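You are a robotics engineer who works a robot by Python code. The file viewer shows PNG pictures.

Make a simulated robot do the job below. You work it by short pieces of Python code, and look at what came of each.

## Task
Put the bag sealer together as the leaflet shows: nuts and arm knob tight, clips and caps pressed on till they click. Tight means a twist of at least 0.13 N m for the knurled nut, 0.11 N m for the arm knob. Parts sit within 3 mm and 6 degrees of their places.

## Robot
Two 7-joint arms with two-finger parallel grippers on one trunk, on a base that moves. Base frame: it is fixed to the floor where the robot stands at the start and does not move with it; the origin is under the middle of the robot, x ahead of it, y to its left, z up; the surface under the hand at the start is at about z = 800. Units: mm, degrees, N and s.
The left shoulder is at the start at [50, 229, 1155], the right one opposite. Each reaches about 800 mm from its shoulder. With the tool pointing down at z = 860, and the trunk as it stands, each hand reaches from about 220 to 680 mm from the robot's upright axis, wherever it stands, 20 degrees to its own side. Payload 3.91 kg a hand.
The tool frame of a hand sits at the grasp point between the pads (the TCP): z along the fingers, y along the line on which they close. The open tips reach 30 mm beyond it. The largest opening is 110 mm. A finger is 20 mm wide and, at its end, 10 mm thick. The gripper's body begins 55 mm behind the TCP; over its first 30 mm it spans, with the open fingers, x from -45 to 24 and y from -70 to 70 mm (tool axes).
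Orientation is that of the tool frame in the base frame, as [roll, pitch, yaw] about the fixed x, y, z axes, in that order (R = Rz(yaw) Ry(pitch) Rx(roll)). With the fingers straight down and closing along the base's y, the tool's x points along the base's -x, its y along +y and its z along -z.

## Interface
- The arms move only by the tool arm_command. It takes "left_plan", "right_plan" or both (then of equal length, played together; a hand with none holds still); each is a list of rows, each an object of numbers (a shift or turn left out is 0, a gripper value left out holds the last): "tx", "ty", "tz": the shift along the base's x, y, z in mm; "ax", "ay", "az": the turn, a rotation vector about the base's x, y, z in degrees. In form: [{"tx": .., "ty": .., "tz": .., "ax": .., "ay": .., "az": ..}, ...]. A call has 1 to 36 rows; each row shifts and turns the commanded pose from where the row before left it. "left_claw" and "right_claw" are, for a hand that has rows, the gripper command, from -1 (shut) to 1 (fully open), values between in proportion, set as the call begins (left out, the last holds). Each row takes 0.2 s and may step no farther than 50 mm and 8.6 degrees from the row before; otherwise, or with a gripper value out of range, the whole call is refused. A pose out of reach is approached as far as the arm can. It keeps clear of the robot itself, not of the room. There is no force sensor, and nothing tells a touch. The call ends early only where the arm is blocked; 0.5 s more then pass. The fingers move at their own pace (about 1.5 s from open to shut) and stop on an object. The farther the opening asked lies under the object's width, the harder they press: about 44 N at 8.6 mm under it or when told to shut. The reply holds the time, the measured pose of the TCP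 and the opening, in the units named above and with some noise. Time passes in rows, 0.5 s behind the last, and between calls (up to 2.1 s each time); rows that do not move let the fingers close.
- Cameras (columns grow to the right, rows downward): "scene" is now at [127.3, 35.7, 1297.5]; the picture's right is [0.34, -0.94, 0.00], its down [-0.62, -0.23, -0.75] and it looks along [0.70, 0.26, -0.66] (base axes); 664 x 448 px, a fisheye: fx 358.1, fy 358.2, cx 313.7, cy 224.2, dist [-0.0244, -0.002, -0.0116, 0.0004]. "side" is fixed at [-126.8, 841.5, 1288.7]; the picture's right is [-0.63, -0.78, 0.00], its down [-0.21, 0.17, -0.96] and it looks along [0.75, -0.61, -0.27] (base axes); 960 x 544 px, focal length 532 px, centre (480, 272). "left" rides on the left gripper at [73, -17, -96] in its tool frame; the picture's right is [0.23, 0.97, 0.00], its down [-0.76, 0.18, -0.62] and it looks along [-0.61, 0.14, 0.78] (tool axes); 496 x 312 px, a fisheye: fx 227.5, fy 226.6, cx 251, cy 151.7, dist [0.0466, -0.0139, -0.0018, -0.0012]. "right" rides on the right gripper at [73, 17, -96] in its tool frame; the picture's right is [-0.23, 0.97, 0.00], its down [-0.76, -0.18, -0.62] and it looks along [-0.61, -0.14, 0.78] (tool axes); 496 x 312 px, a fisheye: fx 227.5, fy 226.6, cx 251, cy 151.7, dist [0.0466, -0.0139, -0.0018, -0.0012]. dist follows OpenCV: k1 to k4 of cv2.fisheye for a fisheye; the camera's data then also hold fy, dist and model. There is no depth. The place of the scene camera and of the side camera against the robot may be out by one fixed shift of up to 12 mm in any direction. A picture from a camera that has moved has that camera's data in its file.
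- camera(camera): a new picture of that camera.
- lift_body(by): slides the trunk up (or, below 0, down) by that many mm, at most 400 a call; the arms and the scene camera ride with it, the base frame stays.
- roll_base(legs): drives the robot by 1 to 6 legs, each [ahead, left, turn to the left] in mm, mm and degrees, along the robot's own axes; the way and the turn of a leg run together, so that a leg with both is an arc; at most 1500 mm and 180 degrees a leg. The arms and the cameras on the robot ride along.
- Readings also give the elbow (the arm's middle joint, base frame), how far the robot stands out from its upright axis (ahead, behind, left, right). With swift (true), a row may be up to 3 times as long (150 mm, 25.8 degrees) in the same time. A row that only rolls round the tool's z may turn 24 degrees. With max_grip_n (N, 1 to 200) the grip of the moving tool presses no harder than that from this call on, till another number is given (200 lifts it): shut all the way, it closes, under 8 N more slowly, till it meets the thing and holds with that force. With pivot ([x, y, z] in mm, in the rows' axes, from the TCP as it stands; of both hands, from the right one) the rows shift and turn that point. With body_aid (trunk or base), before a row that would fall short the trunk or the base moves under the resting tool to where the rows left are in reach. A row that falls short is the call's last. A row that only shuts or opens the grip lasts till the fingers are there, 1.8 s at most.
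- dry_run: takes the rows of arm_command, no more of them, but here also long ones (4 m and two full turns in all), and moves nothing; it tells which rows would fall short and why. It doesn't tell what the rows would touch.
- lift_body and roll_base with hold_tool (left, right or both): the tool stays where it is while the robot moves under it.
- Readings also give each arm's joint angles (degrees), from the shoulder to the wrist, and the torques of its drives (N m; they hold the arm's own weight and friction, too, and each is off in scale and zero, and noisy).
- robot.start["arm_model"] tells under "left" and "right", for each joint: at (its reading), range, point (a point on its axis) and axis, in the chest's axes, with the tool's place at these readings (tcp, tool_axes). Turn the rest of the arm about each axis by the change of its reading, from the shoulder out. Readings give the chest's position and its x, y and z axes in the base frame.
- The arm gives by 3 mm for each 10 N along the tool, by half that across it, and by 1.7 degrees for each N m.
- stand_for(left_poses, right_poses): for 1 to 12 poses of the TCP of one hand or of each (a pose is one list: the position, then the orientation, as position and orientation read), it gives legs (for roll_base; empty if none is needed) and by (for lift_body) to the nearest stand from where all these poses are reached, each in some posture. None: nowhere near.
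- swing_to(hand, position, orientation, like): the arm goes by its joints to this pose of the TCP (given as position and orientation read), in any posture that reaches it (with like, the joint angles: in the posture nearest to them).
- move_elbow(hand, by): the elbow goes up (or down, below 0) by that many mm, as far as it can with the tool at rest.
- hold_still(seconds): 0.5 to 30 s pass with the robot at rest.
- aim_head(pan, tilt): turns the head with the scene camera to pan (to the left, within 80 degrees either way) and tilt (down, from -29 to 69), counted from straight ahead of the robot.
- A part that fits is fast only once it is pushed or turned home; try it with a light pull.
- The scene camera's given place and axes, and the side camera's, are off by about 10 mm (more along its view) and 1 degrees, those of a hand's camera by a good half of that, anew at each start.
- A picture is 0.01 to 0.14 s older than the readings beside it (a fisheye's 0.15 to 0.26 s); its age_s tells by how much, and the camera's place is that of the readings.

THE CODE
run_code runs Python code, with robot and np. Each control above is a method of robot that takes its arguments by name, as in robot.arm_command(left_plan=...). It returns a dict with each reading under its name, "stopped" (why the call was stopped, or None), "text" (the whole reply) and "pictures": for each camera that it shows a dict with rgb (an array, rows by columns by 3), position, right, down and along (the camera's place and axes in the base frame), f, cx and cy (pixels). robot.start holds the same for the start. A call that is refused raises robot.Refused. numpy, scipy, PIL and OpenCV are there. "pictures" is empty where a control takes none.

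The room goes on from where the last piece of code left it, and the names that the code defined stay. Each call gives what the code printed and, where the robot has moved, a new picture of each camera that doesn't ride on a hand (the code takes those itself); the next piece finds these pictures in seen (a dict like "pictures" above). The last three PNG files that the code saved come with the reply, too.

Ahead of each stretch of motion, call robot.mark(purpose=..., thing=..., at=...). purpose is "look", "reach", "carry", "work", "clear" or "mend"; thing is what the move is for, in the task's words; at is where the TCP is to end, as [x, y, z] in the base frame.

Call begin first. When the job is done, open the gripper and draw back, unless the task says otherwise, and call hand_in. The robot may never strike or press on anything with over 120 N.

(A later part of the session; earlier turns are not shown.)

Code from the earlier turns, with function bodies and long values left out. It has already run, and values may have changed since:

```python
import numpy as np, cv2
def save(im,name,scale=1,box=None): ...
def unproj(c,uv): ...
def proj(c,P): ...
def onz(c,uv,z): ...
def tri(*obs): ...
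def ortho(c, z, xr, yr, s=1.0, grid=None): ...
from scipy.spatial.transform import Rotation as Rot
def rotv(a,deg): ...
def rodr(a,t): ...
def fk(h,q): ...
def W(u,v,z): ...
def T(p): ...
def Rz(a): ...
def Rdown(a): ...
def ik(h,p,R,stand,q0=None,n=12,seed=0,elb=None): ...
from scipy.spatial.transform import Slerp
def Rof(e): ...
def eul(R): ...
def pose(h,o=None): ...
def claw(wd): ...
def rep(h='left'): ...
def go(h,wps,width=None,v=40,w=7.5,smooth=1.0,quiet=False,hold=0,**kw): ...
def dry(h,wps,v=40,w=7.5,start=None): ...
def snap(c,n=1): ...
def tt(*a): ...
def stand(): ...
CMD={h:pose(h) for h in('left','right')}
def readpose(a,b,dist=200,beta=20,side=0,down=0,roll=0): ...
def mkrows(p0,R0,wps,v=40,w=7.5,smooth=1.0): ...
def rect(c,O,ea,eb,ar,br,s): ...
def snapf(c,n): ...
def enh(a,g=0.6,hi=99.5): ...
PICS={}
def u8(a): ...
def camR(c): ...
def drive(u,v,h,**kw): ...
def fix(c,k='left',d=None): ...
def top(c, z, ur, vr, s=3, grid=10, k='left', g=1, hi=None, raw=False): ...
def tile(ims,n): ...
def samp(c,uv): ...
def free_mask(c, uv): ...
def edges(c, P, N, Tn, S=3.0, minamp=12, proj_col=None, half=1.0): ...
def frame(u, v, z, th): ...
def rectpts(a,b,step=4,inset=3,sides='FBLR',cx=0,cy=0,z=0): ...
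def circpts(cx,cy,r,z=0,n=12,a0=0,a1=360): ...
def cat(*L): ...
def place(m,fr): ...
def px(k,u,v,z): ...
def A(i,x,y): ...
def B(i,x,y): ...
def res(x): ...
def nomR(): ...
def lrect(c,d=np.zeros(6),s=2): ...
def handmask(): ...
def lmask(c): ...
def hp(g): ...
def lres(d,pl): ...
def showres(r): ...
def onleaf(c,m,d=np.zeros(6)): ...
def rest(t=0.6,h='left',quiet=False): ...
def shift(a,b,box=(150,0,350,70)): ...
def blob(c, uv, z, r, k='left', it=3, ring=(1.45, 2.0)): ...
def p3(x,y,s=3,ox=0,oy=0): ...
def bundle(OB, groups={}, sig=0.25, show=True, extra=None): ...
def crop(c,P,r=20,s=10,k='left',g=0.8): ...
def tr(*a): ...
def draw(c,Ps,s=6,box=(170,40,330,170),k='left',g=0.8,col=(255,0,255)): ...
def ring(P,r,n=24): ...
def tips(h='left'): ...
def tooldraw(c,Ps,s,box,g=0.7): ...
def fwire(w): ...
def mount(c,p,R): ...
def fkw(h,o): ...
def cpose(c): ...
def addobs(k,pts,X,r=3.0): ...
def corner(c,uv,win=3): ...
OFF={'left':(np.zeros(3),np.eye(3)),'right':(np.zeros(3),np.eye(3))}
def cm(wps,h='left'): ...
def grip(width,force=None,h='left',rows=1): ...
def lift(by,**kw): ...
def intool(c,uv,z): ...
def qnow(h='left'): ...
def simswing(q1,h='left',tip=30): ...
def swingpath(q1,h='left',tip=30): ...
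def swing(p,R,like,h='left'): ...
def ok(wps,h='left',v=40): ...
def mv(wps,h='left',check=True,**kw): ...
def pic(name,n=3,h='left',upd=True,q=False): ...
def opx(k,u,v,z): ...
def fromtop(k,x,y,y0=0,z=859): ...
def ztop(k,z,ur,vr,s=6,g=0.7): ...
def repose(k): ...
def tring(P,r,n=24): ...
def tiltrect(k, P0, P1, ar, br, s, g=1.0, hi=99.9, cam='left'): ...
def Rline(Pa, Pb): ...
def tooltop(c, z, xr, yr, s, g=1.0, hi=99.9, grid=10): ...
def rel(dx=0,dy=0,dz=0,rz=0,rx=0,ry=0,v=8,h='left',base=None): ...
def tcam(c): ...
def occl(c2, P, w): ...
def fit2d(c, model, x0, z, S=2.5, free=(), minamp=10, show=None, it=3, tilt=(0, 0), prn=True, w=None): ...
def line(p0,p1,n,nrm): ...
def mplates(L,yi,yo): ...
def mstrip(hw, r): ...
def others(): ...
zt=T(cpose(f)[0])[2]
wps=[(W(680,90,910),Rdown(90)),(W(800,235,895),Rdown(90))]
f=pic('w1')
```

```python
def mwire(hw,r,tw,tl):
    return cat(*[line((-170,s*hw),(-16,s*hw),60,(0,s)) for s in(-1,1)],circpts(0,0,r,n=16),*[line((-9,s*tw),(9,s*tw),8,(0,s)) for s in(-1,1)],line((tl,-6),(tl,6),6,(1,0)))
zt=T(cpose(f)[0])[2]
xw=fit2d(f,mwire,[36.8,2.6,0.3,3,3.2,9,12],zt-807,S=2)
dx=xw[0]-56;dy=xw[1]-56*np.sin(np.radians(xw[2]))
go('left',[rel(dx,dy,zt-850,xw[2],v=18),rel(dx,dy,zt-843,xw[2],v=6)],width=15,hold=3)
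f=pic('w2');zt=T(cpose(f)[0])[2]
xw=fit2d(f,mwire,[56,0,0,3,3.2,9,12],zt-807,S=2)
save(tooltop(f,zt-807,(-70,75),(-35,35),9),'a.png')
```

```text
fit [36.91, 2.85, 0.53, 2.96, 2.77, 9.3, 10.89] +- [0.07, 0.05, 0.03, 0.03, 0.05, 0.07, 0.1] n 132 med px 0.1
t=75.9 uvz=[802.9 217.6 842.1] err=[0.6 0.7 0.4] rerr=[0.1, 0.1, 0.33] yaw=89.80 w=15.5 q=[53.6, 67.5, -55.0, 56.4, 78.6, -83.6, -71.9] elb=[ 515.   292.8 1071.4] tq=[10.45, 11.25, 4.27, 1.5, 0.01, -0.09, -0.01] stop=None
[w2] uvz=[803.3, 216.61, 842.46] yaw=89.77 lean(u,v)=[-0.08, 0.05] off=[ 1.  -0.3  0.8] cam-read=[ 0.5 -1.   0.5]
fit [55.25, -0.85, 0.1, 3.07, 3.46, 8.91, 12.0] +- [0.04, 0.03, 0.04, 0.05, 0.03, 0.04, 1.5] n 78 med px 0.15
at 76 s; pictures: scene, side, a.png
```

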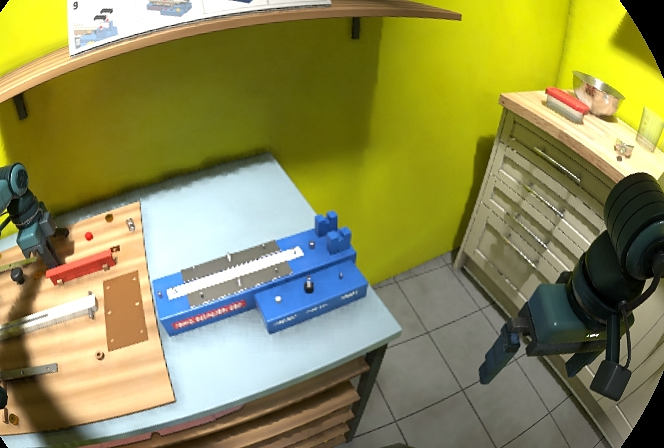

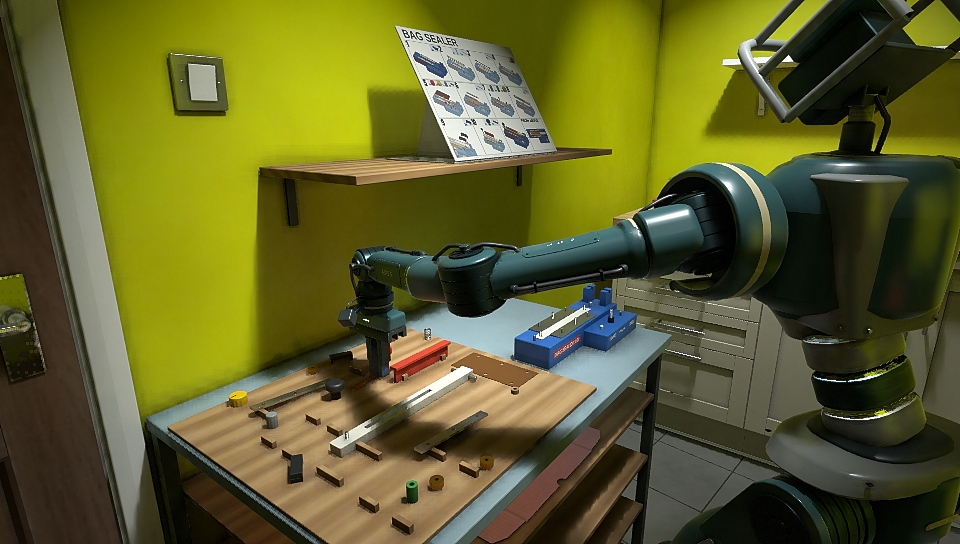

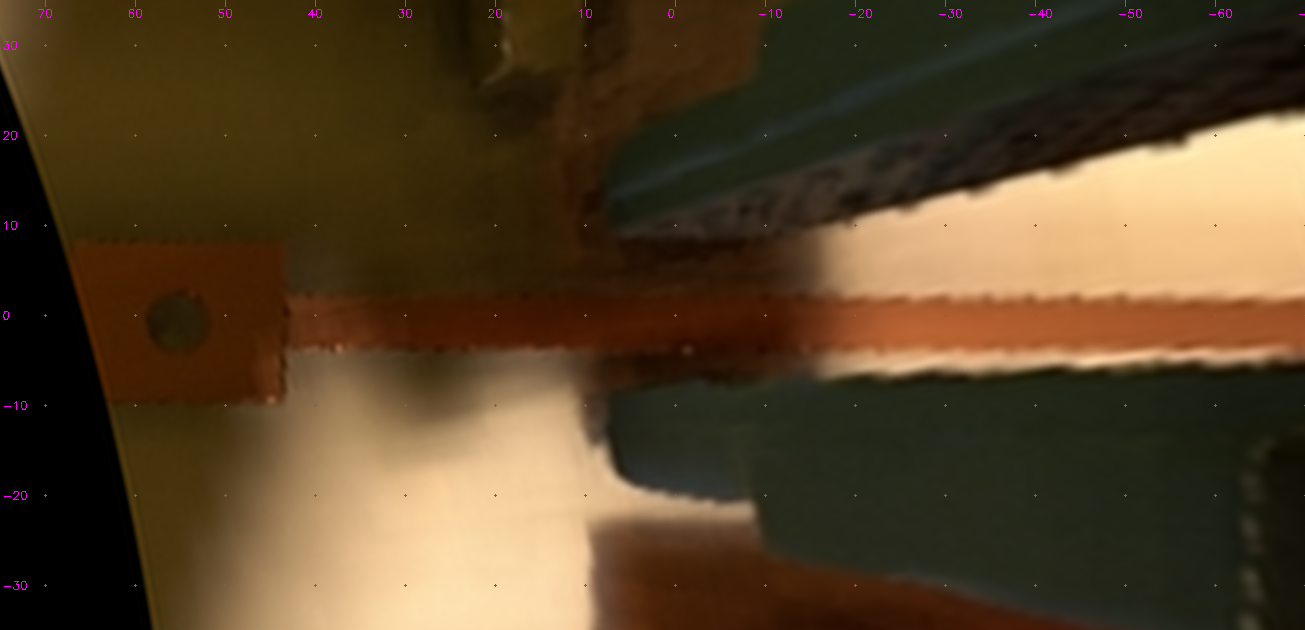

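```python
go('left',[rel(0,-0.8,5.5,0.1,v=3)],hold=1)
grip(0,18)
robot.mark(purpose="carry",thing="heating wire",at=W(600,-100,886).tolist())
go('left',[rel(dz=-6,v=3),rel(dz=-25,v=10)],hold=2)
f=pic('w3')
xw=fit2d(f,mwire,[55.3,0,0,3,3.2,9,12],30,S=2)
save(tooltop(f,30,(-70,75),(-35,35),9,0.8),'a.png')
def sidecrop(P,r=(90,55),s=7):
    sd_=snap('side',2);x,y=proj(sd_,P)[0].astype(int);return cv2.resize(np.pad(sd_['rgb'],((100,100),(100,100),(0,0)))[y+100-r[1]:y+100+r[1],x+100-r[0]:x+100+r[0]],None,fx=s,fy=s,interpolation=cv2.INTER_CUBIC)
save(sidecrop(W(800,170,830)),'b.png')
```

```text
t=77.0 uvz=[800.8 216.4 838.1] err=[-0.8 -0.5  1.9] rerr=[-0.0, -0.1, 0.03] yaw=89.40 w=15.4 q=[52.9, 67.6, -54.9, 56.7, 78.7, -82.9, -72.1] elb=[ 514.1  295.6 1068.3] tq=[8.21, 9.04, 3.73, 1.88, 0.37, 0.02, -0.07] stop=None
t=77.9 uvz=[801.5 218.5 838.5] err=[-0.1  1.6  2.3] rerr=[0.0, 0.1, -0.07] yaw=89.30 w=4.5 q=[52.8, 67.7, -54.9, 56.9, 78.9, -82.8, -72.1] elb=[ 513.2  292.9 1070.6] tq=[8.83, 9.61, 3.9, 0.84, -0.07, 0.33, -0.03] stop=None
t=79.4 uvz=[800.4 218.1 861.5] err=[-1.1  1.2  0.3] rerr=[0.0, 0.1, -0.07] yaw=89.30 w=5.0 q=[54.6, 69.2, -54.0, 59.1, 78.6, -85.9, -71.2] elb=[ 511.6  299.6 1074.5] tq=[10.0, 10.69, 4.55, 1.34, 0.01, 0.0, -0.02] stop=None
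[w3] uvz=[800.86, 216.5, 861.45] yaw=89.44 lean(u,v)=[0.0, -0.07] off=[-0.7 -0.4  0.3] cam-read=[ 0.6 -2.1 -0.3]
fit [55.08, -0.0, 0.15, 2.91, 3.19, 8.88, 12.0] +- [0.05, 0.03, 0.09, 0.04, 0.04, 0.04, 1.5] n 48 med px 0.11
at 79 s; pictures: scene, side, a.png, b.png
```

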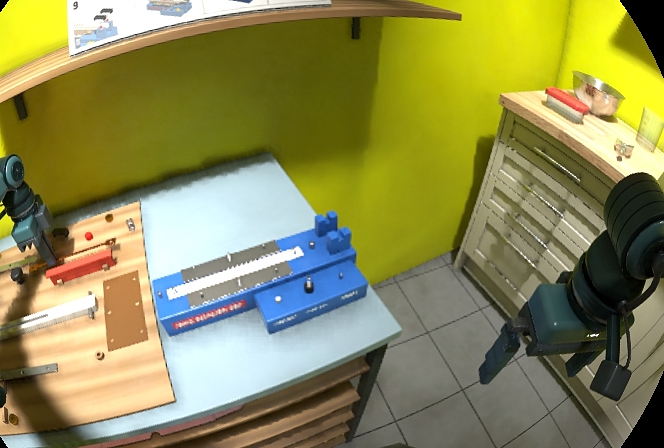

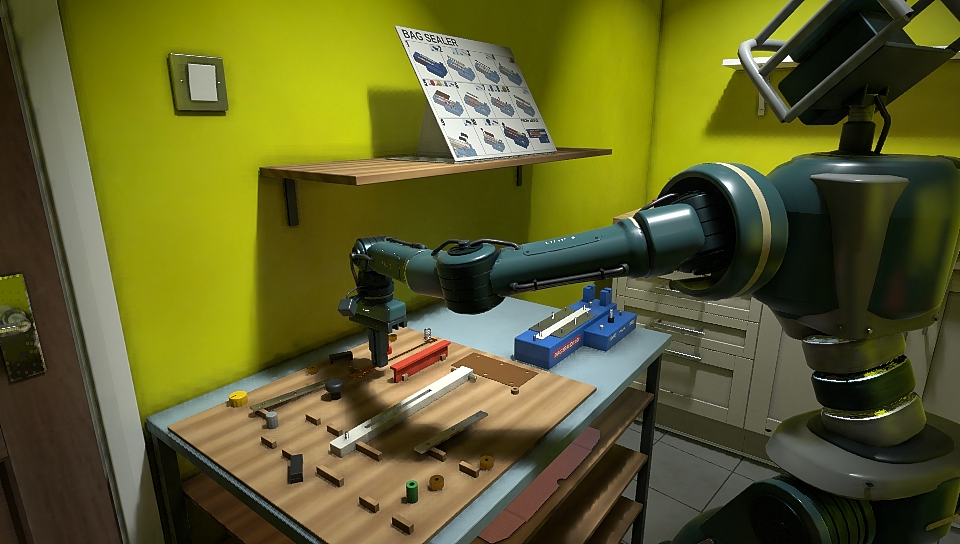

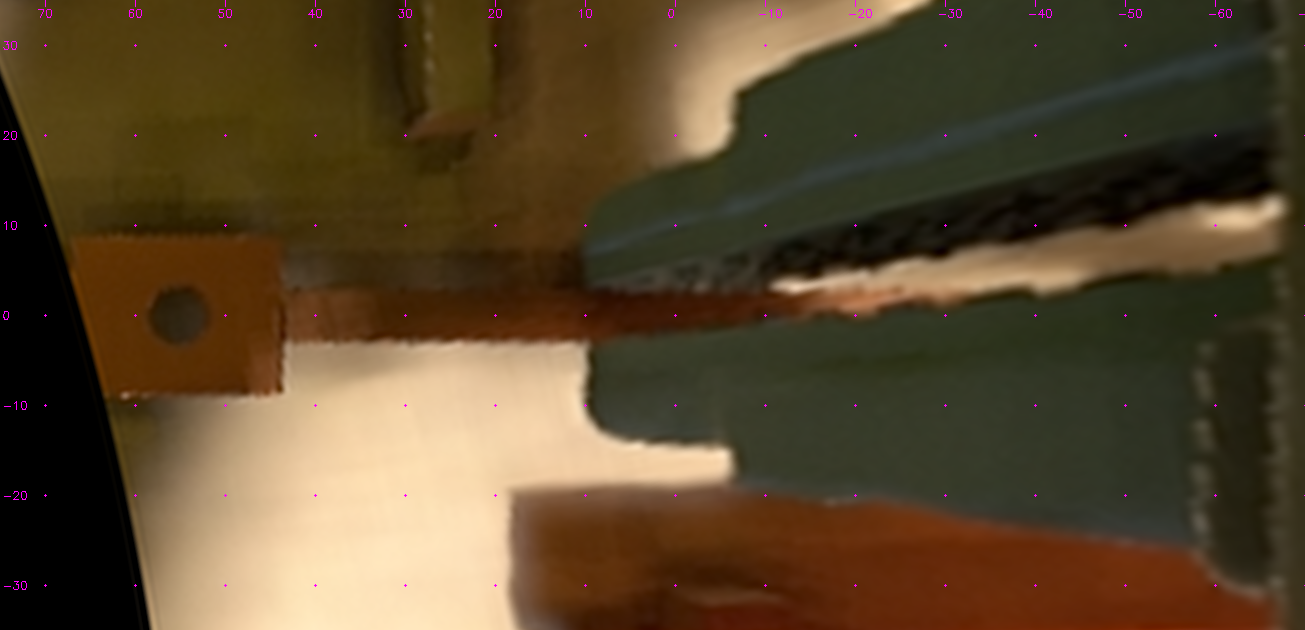

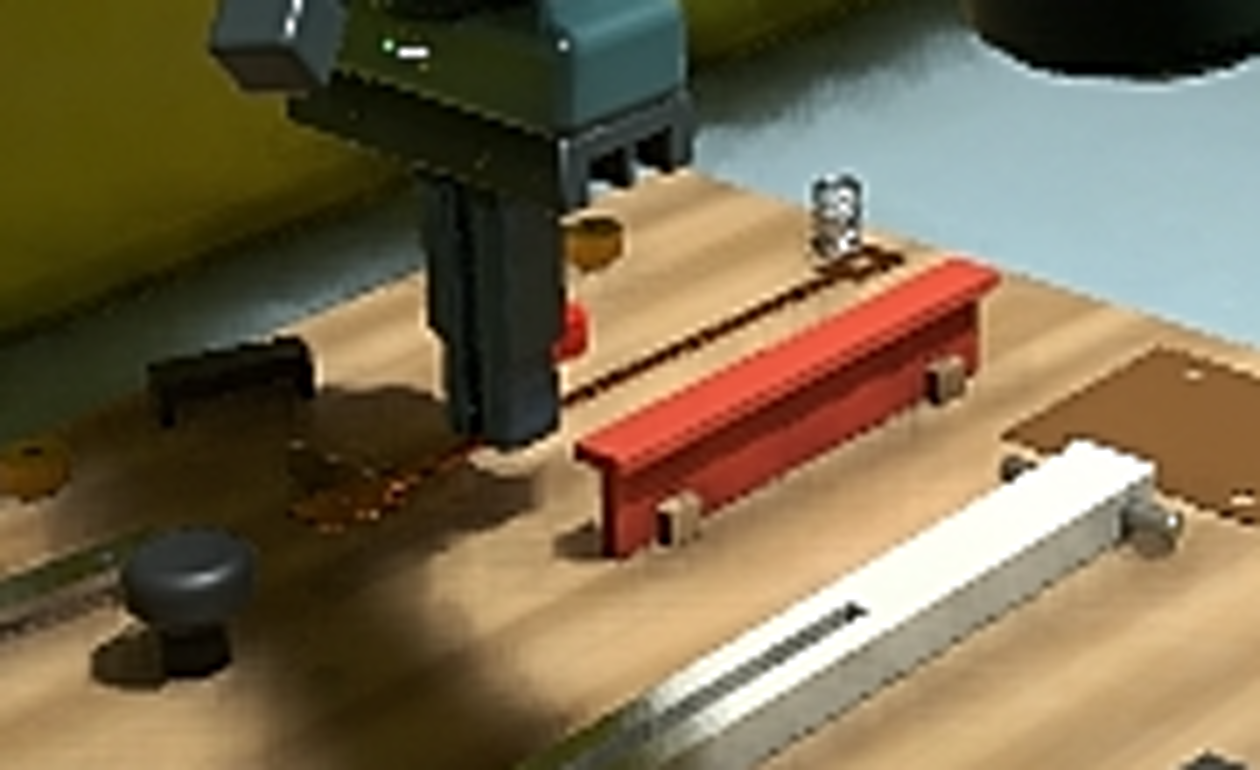

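```python
R=Rdown(90.05);hl=np.array([55.1,0,31.5])
pT=W(600.2,-44.6,876)-R@hl
mv([(W(801,216,900),R,20),(W(690,150,910),R),(W(606,40,925),R),(pT+W(0,25,10),R),(pT,R,15)],hold=3,v=42)
f=pic('w4');zt=T(cpose(f)[0])[2];sh=[]
xb=fit2d(f,lambda yi,yo:mplates(83.5,yi,yo),[-44.4,0,0,11.3,39.6],zt-853,show=sh)
xw=fit2d(f,mwire,[55.1,0,0,3,3.2,9,12],31.5,S=1.5,show=sh)
save(tooltop(f,31.5,(-20,75),(-40,40),10),'a.png');save(others(),'b.png')
```

```text
t=82.9 uvz=[600.4 -99.2 904.4] err=[-0.5  0.1 -2.8] rerr=[-0.07, -0.1, -0.17] yaw=89.80 w=0.7 q=[61.3, 47.5, -60.6, 105.3, 73.4, -101.7, -6.1] elb=[ 550.4  194.5 1040.8] tq=[11.69, 3.61, 5.29, 2.17, 0.03, -0.02, -0.04] stop=None
[w4] uvz=[601.3, -100.07, 905.59] yaw=89.83 lean(u,v)=[0.04, -0.05] off=[ 0.4 -0.8 -1.6] cam-read=[ 1.4 -0.7  2.2]
fit [-45.87, -1.53, -0.09, 11.62, 39.54] +- [0.04, 0.07, 0.06, 0.07, 0.04] n 73 med px 0.11
fit [54.77, -0.67, -1.55, 1.66, 2.25, 6.86, 12.0] +- [0.13, 0.11, 0.22, 0.06, 0.08, 0.11, 1.5] n 36 med px 0.15
at 83 s; pictures: scene, side, a.png, b.png
```

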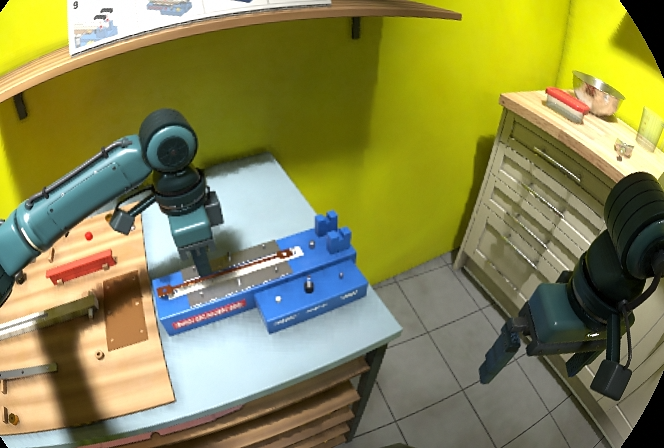

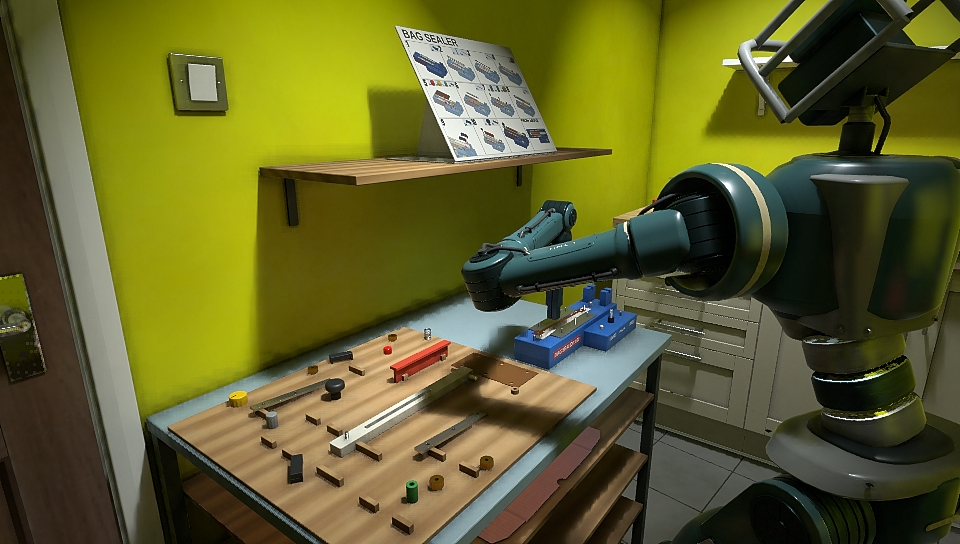

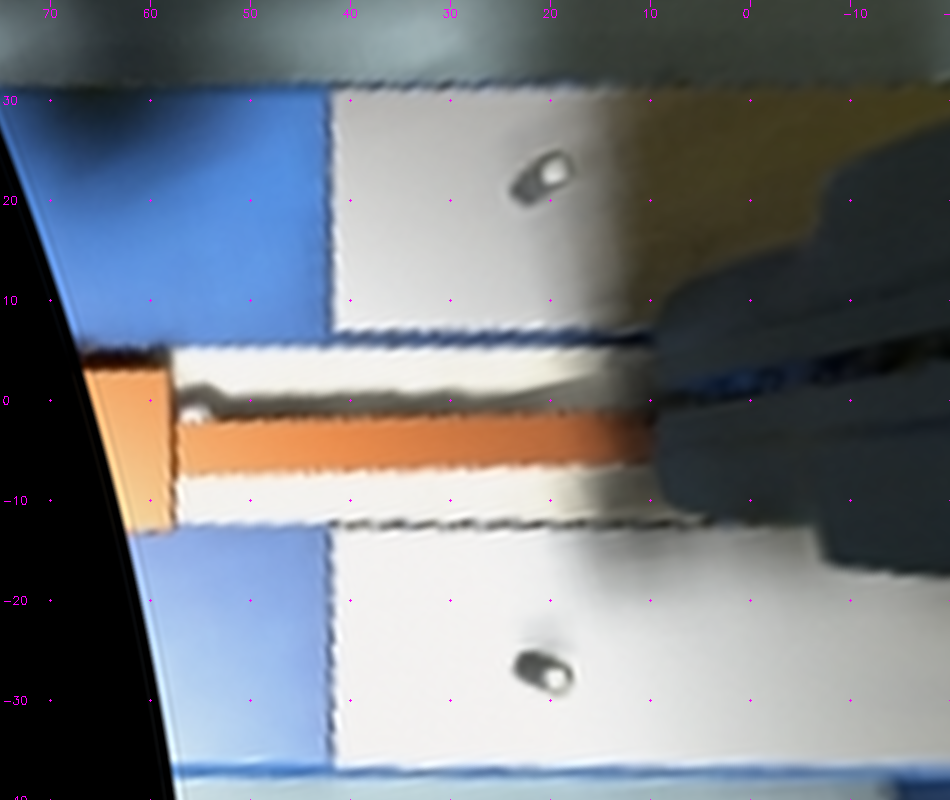

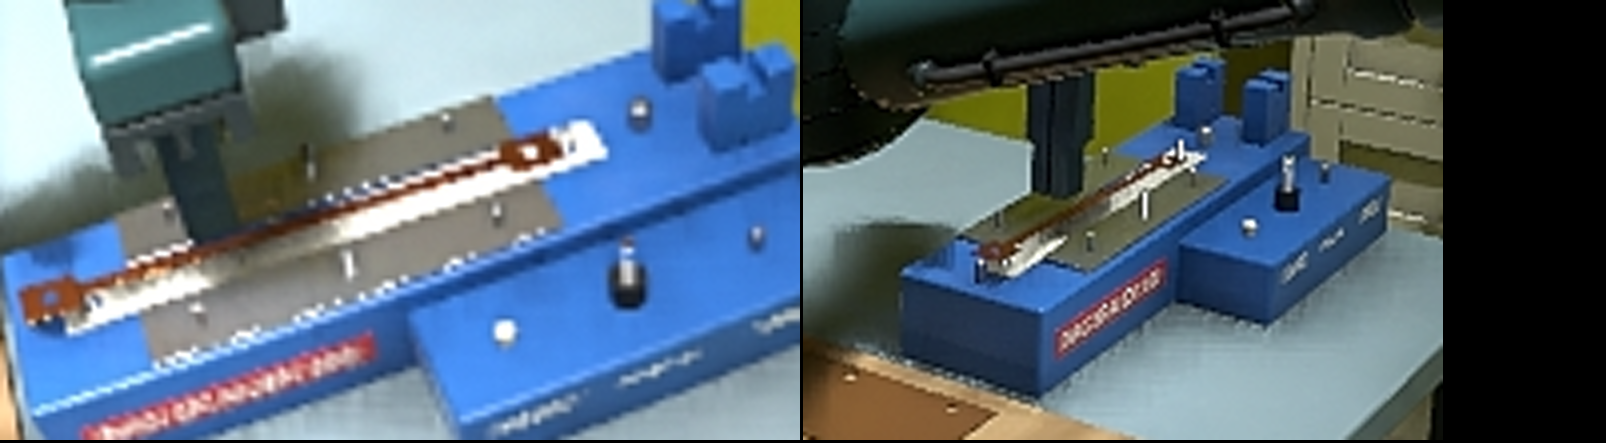

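```python
robot.mark(purpose="mend",thing="heating wire",at=W(600,-100,905).tolist())
rest(0.8)
f=pic('w5')
save(tooltop(f,39,(-70,75),(-40,40),8),'a.png')
sc_=snapf('scene',6);sd_=snapf('side',6);rc_=snapf('right',6)
save(tile([enh(cv2.resize(sc_['rgb'][235:315,150:320],None,fx=8,fy=8,interpolation=cv2.INTER_CUBIC),0.9),enh(cv2.resize(sd_['rgb'][295:350,515:605],None,fx=13,fy=13,interpolation=cv2.INTER_CUBIC),0.8)],1),'b.png')
save(u8(rc_['rgb']),'c.png',2)
```

```text
t=83.7 uvz=[600.4 -98.9 904.3] err=[-0.5  0.4 -2.9] rerr=[-0.07, -0.1, -0.17] yaw=89.80 w=0.7 q=[61.3, 47.5, -60.6, 105.3, 73.4, -101.7, -6.1] elb=[ 551.5  195.1 1038.7] tq=[12.25, 3.35, 5.01, 1.82, 0.03, -0.01, -0.02] stop=None
[w5] uvz=[601.31, -99.81, 905.53] yaw=89.84 lean(u,v)=[0.04, -0.04] off=[ 0.4 -0.5 -1.7] cam-read=[ 1.5 -0.8  2.3]
at 84 s; pictures: scene, side, a.png, b.png, c.png
```

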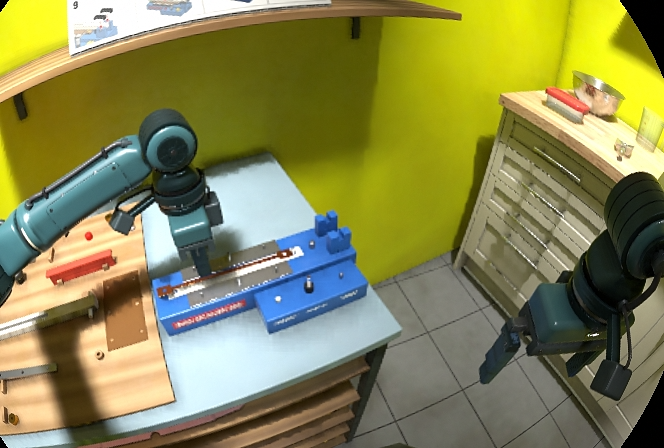

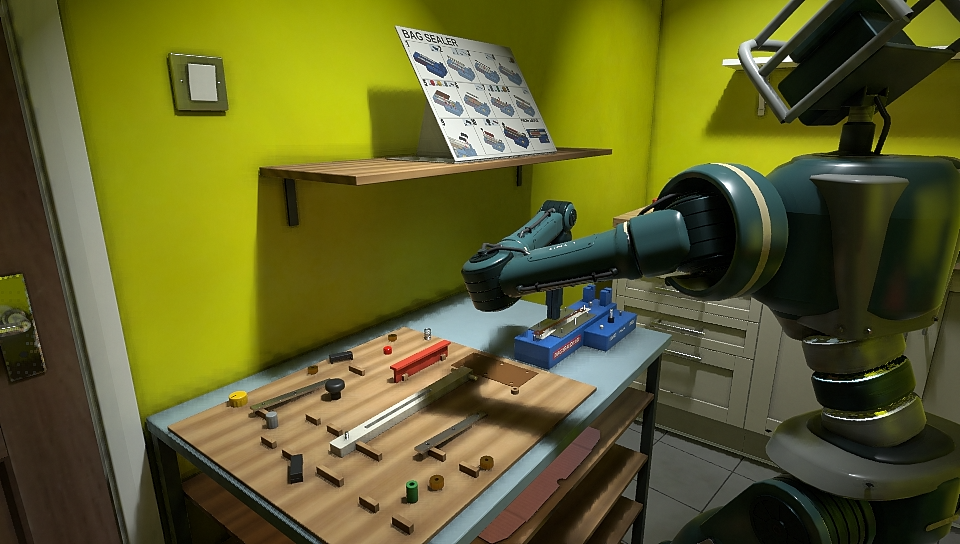

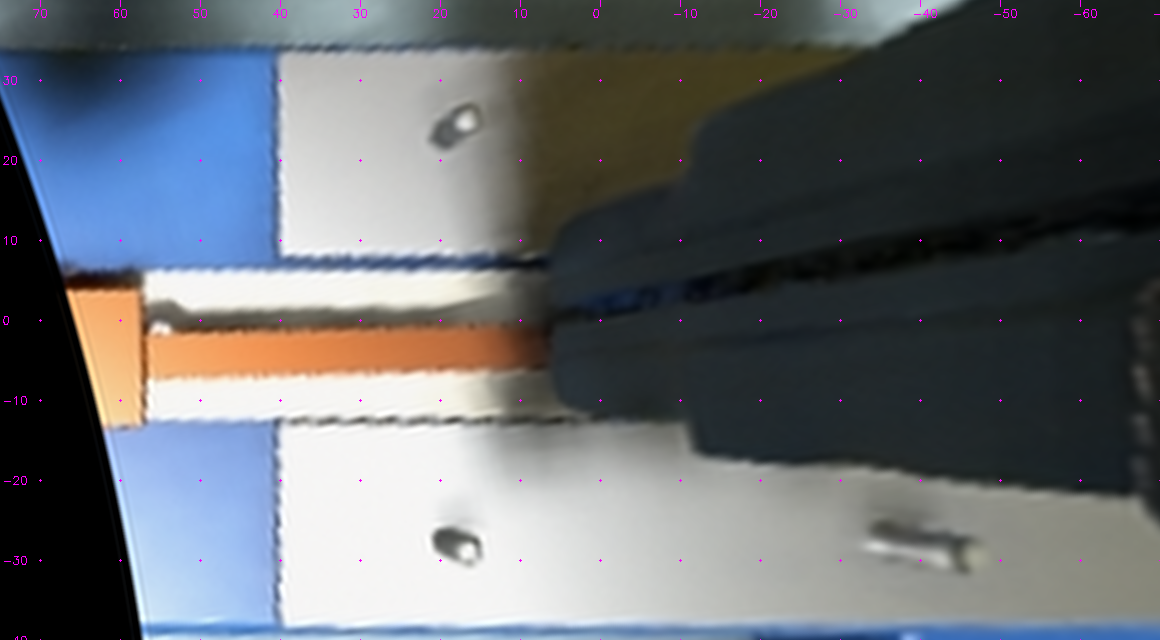

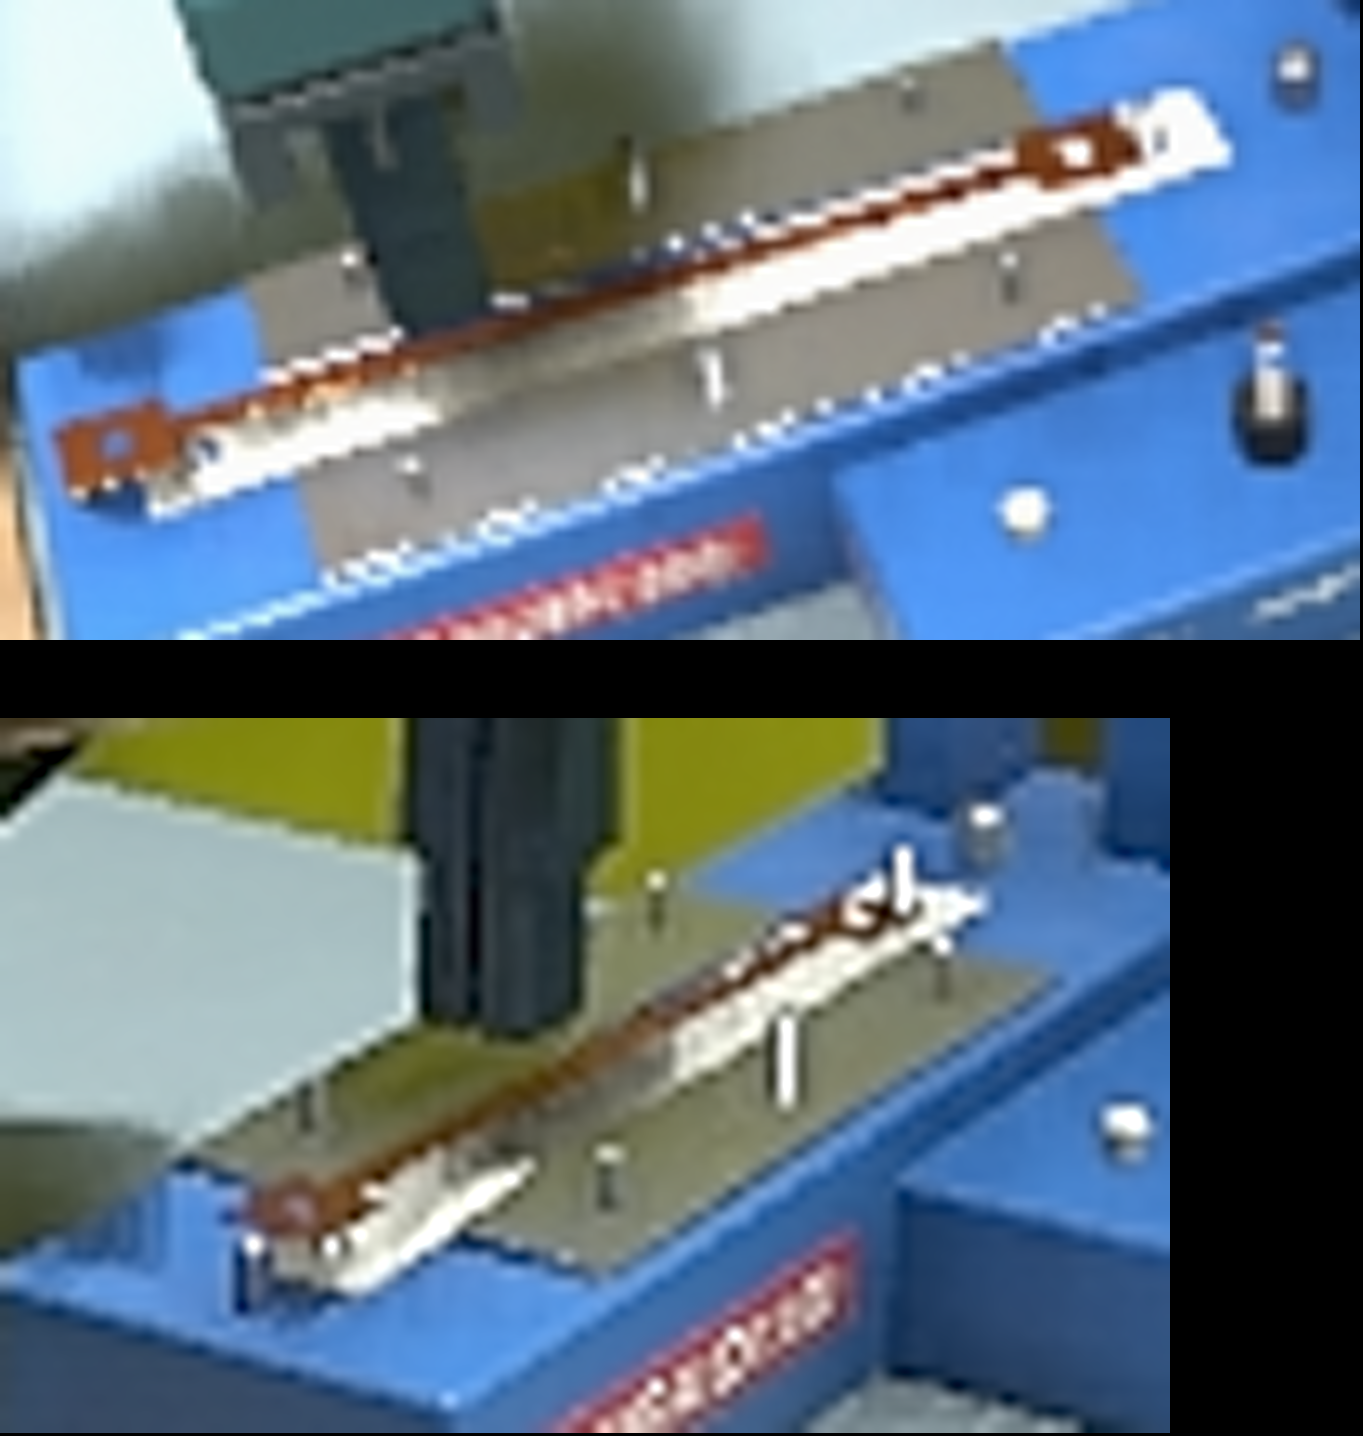

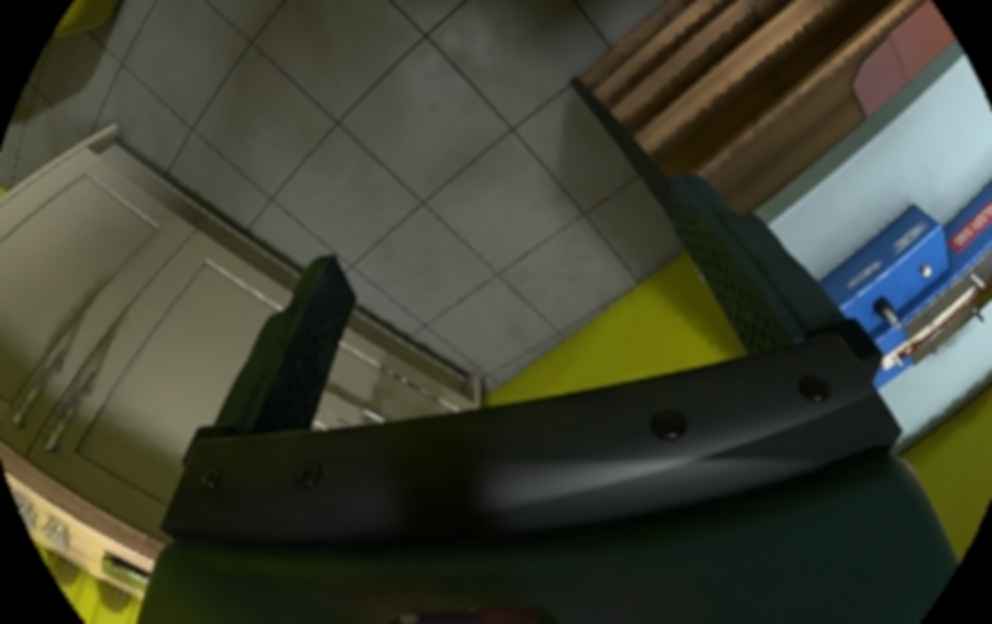

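```python
def mrib(hw):  # origin at the inner edge of the left eye
    return cat(*[line((-150,s*hw),(-5,s*hw),60,(0,s)) for s in(-1,1)],line((0,4.5),(0,7.5),3,(-1,0)),line((0,-4.5),(0,-7.5),3,(-1,0)))
f=PICS['w5'];sh=[]
xw=fit2d(f,mrib,[57.2,-4.2,-1.2,2.95],42.4,S=1.5,tilt=(-0.07,0),show=sh)
dx=xw[0]-62;dy=xw[1]-62*np.sin(np.radians(xw[2]))
p0,R0=CMD['left']
Rn=R0@Rz(xw[2])@Rot.from_rotvec([0,np.radians(4),0]).as_matrix()
g=p0+R0@np.array([dx,dy,42.4-0.07*dx]);pg=g-Rn@np.array([0,0,27.0])
print(T(Rn[:,0]),T(pg))
wps=[(pg+[0,0,13],Rn,3),(pg+[0,0,7],Rn,3),(pg,Rn,4)]
ok(wps);go('left',wps,width=18,hold=2)
f=pic('w6',upd=False)
xw=fit2d(f,mrib,[62,0,0,2.95],27,S=1.5)
save(tooltop(f,27,(-70,75),(-40,40),8,0.8),'a.png');save(others(),'b.png')
```

```text
fit [56.79, -4.6, -1.6, 2.79] +- [0.06, 0.05, 0.11, 0.02] n 42 med px 0.02
[-0.   1.   0.1] [ 598.1 -106.4  891.4]
t=85.8 uvz=[ 598.2 -105.1  891.2] err=[ 0.1  1.3 -0.2] rerr=[0.23, 0.0, 0.03] yaw=91.60 w=17.9 q=[64.7, 44.9, -67.7, 102.3, 73.3, -101.6, -2.5] elb=[ 557.7  175.9 1049.5] tq=[12.4, 2.96, 5.2, 2.02, 0.03, -0.17, -0.03] stop=None
[w6] uvz=[598.52, -106.65, 891.49] yaw=91.68 lean(u,v)=[-0.16, 4.3] off=[ 0.4 -0.3  0.1] cam-read=[ 0.3 -2.2  0.4]
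fit [63.01, 0.71, 0.2, 2.83] +- [0.08, 0.03, 0.04, 0.02] n 92 med px 0.16
at 86 s; pictures: scene, side, a.png, b.png
```

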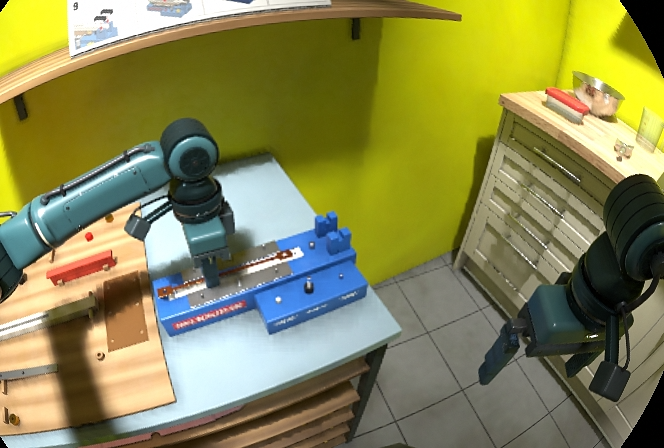

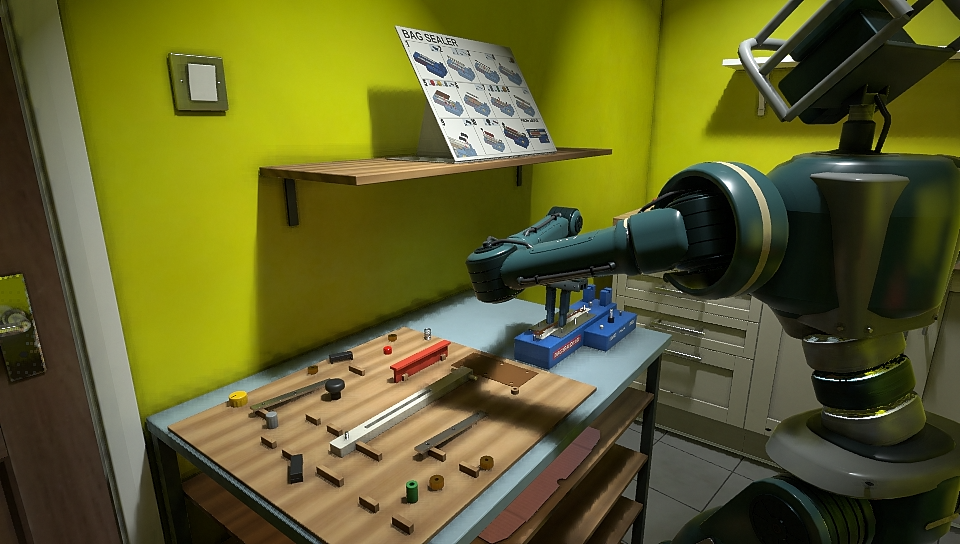

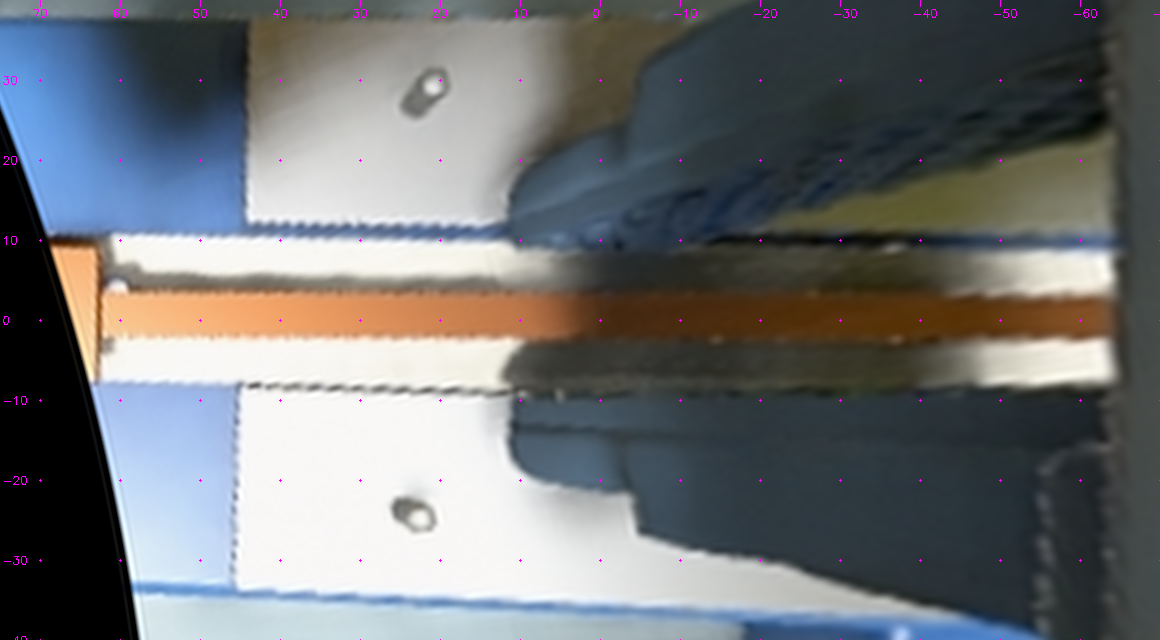

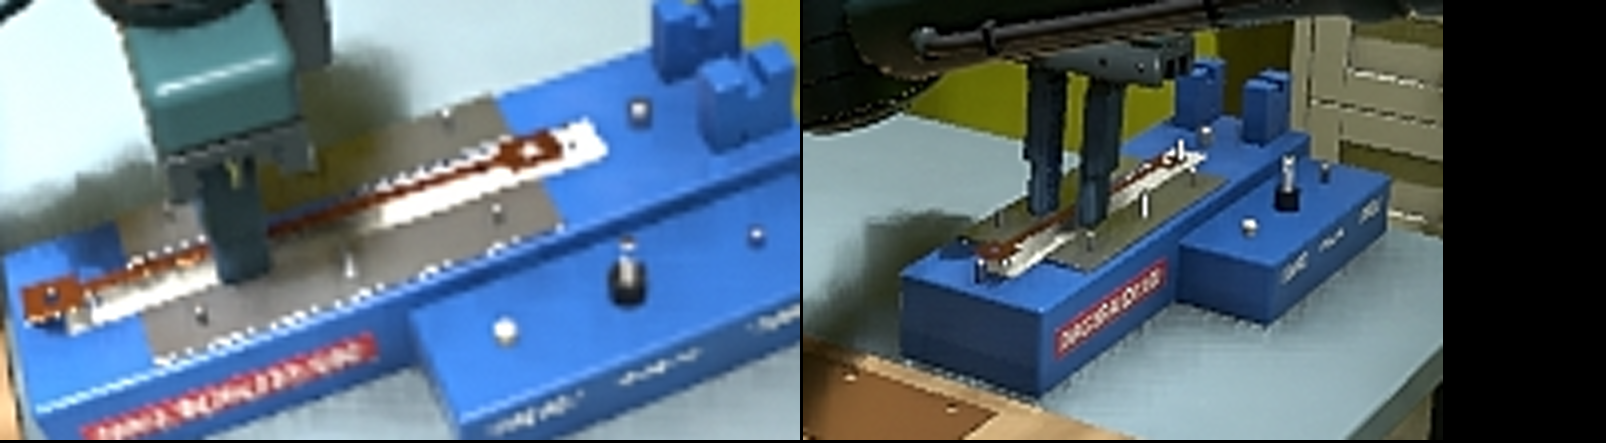

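```python
go('left',[rel(0,0.4,2,0.2)],quiet=True)
grip(0,30)
R=Rdown(90.0);hl=np.array([74.7,0,25.5]);pT=W(600.1,-44.6,875)-R@hl
p0,R0=CMD['left']
mv([(p0+W(0,0.5,10),Slerp([0,1],Rot.from_matrix([R0,R]))(0.6).as_matrix(),4),(pT+W(0,13,1),R,4),(pT,R,7)],hold=3,w=2)
f=pic('w7');zt=T(cpose(f)[0])[2];sh=[]
xb=fit2d(f,lambda yi,yo:mplates(83.5,yi,yo),[-24.8,0,0,11.3,39.6],zt-853,show=sh)
xw=fit2d(f,mrib,[62.7,0,0,2.9],25.5,S=1.5,show=sh)
save(tooltop(f,25.5,(-20,75),(-40,40),10),'a.png');save(others(),'b.png')
```

```text
t=87.7 uvz=[ 597.8 -107.4  888.4] err=[-0.7 -1.2 -1. ] rerr=[0.23, -0.01, 0.23] yaw=91.60 w=5.0 q=[64.5, 44.8, -67.9, 102.0, 73.0, -101.3, -2.8] elb=[ 555.7  178.7 1044.9] tq=[12.61, 2.22, 5.17, 1.86, 0.04, -0.21, 0.02] stop=None
t=89.9 uvz=[ 601.  -117.3  901.3] err=[ 1.3  1.4 -0.9] rerr=[-0.01, -0.14, -0.03] yaw=90.10 w=5.0 q=[64.8, 45.0, -65.9, 102.5, 73.9, -99.2, -4.3] elb=[ 558.1  174.8 1050.4] tq=[12.44, 2.95, 5.52, 2.03, 0.0, 0.0, -0.01] stop=None
[w7] uvz=[601.23, -118.81, 901.74] yaw=90.21 lean(u,v)=[-0.04, 0.16] off=[ 1.5 -0.  -0.5] cam-read=[ 0.1 -1.9  0.7]
fit [-26.57, -0.99, 0.29, 11.59, 39.71] +- [0.06, 0.07, 0.06, 0.06, 0.04] n 83 med px 0.16
fit [62.79, -0.29, -0.05, 2.88] +- [0.06, 0.04, 0.08, 0.02] n 44 med px 0.0
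at 90 s; pictures: scene, side, a.png, b.png
```

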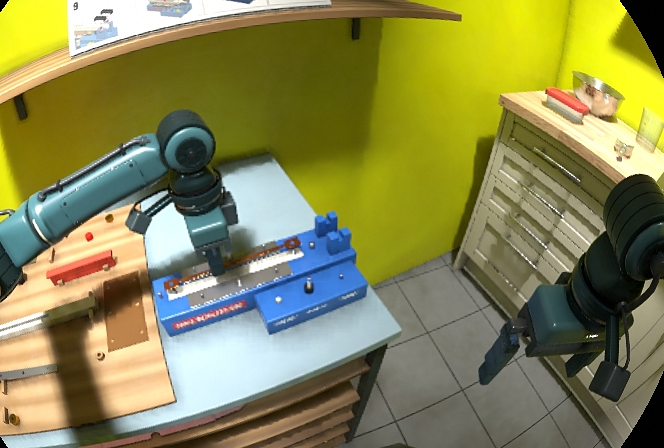

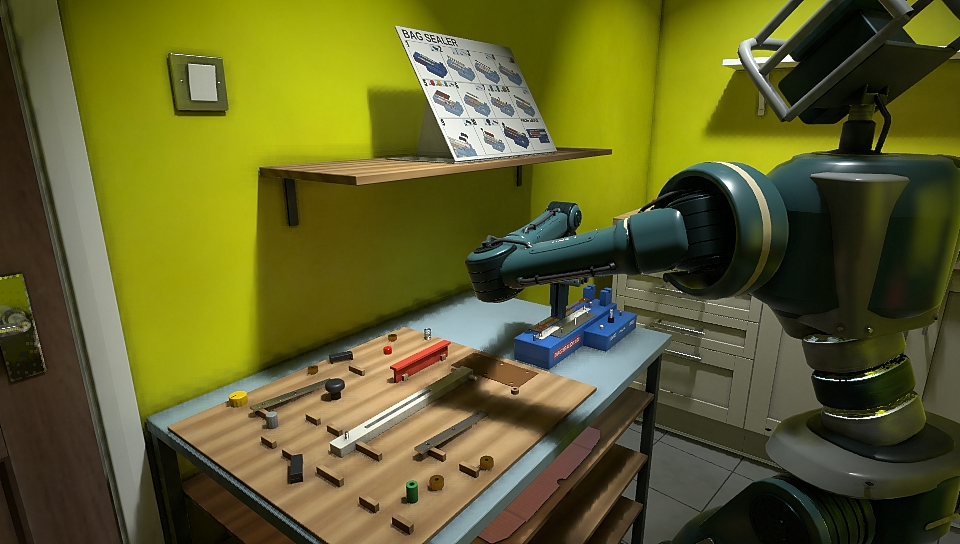

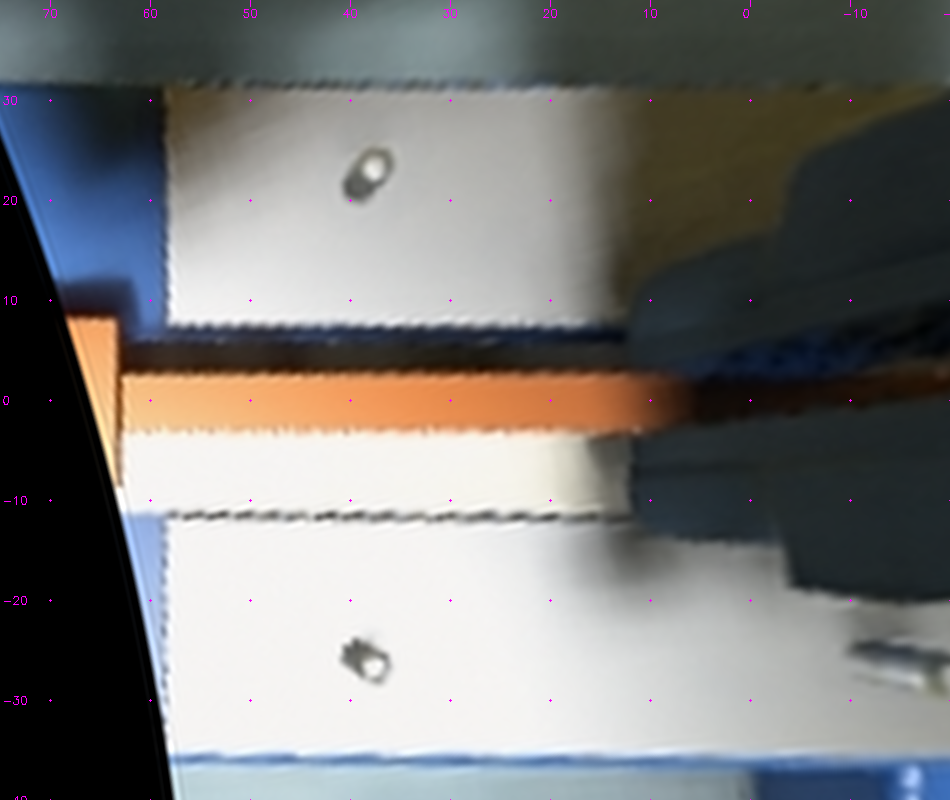

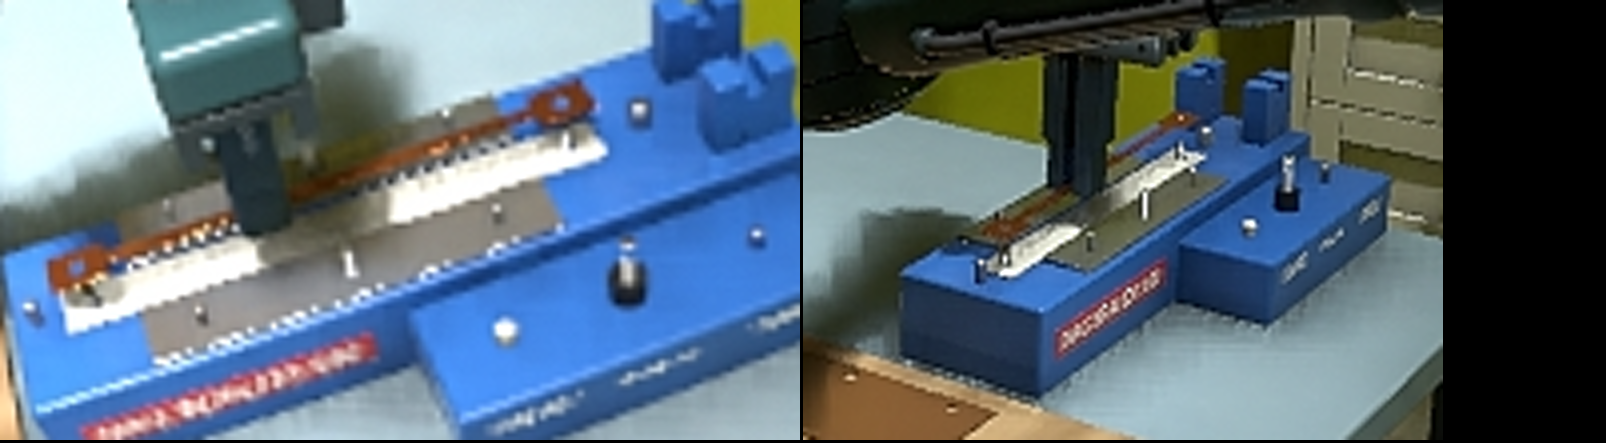

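```python
go('left',[rel(-0.9,-0.7,3,0.34,v=3)],hold=2,quiet=True)
f=pic('w8');zt=T(cpose(f)[0])[2]
xb=fit2d(f,lambda yi,yo:mplates(83.5,yi,yo),[-25.7,0,0,11.3,39.6],zt-853)
xw=fit2d(f,mrib,[62.7,0,0,2.9],25.5,S=1.5)
ex=xb[0]+100.3-(xw[0]+11.8);ey=xb[1]-(xw[1]-88*np.radians(xw[2]));ea=xb[2]-xw[2];print(ex,ey,ea)
ex,ey,ea=[float(np.clip(a,-b,b)) for a,b in((ex,.8),(ey,.8),(ea,.2))]
go('left',[rel(ex,ey,1.5,ea,v=2),rel(ex,ey,12.5,ea,v=3)],hold=2)
f=pic('w9',upd=False)
xw=fit2d(f,mrib,[62.7,0,0,2.9],25.5,S=1.5)
save(tooltop(f,25.5,(-20,75),(-40,40),10),'a.png');save(others(),'b.png')
```

```text
[w8] uvz=[600.62, -120.26, 898.62] yaw=89.92 lean(u,v)=[0.07, 0.06] off=[ 1.6 -0.6 -0.6] cam-read=[ 0.8 -1.4  0.2]
fit [-25.56, -0.19, -0.16, 11.69, 39.64] +- [0.05, 0.06, 0.06, 0.05, 0.05] n 79 med px 0.16
fit [62.79, -0.26, -0.0, 2.84] +- [0.06, 0.04, 0.09, 0.02] n 44 med px 0.01
0.15458212715030584 0.06184408849726766 -0.15276920136526223
t=92.5 uvz=[ 599.1 -118.6  885.9] err=[-0.   0.9 -0.8] rerr=[-0.01, -0.14, -0.05] yaw=89.90 w=5.0 q=[63.3, 44.9, -66.6, 102.4, 72.4, -97.5, -4.7] elb=[ 556.5  177.9 1042.4] tq=[12.25, 2.56, 5.24, 2.22, 0.29, -0.13, -0.11] stop=None
[w9] uvz=[599.45, -119.08, 886.55] yaw=89.90 lean(u,v)=[0.08, 0.09] off=[ 0.4  0.4 -0.1] cam-read=[0.5 0.1 1.1]
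fit [62.74, 0.04, -0.29, 3.44] +- [0.05, 0.05, 0.1, 0.02] n 44 med px 0.01
at 93 s; pictures: scene, side, a.png, b.png
```

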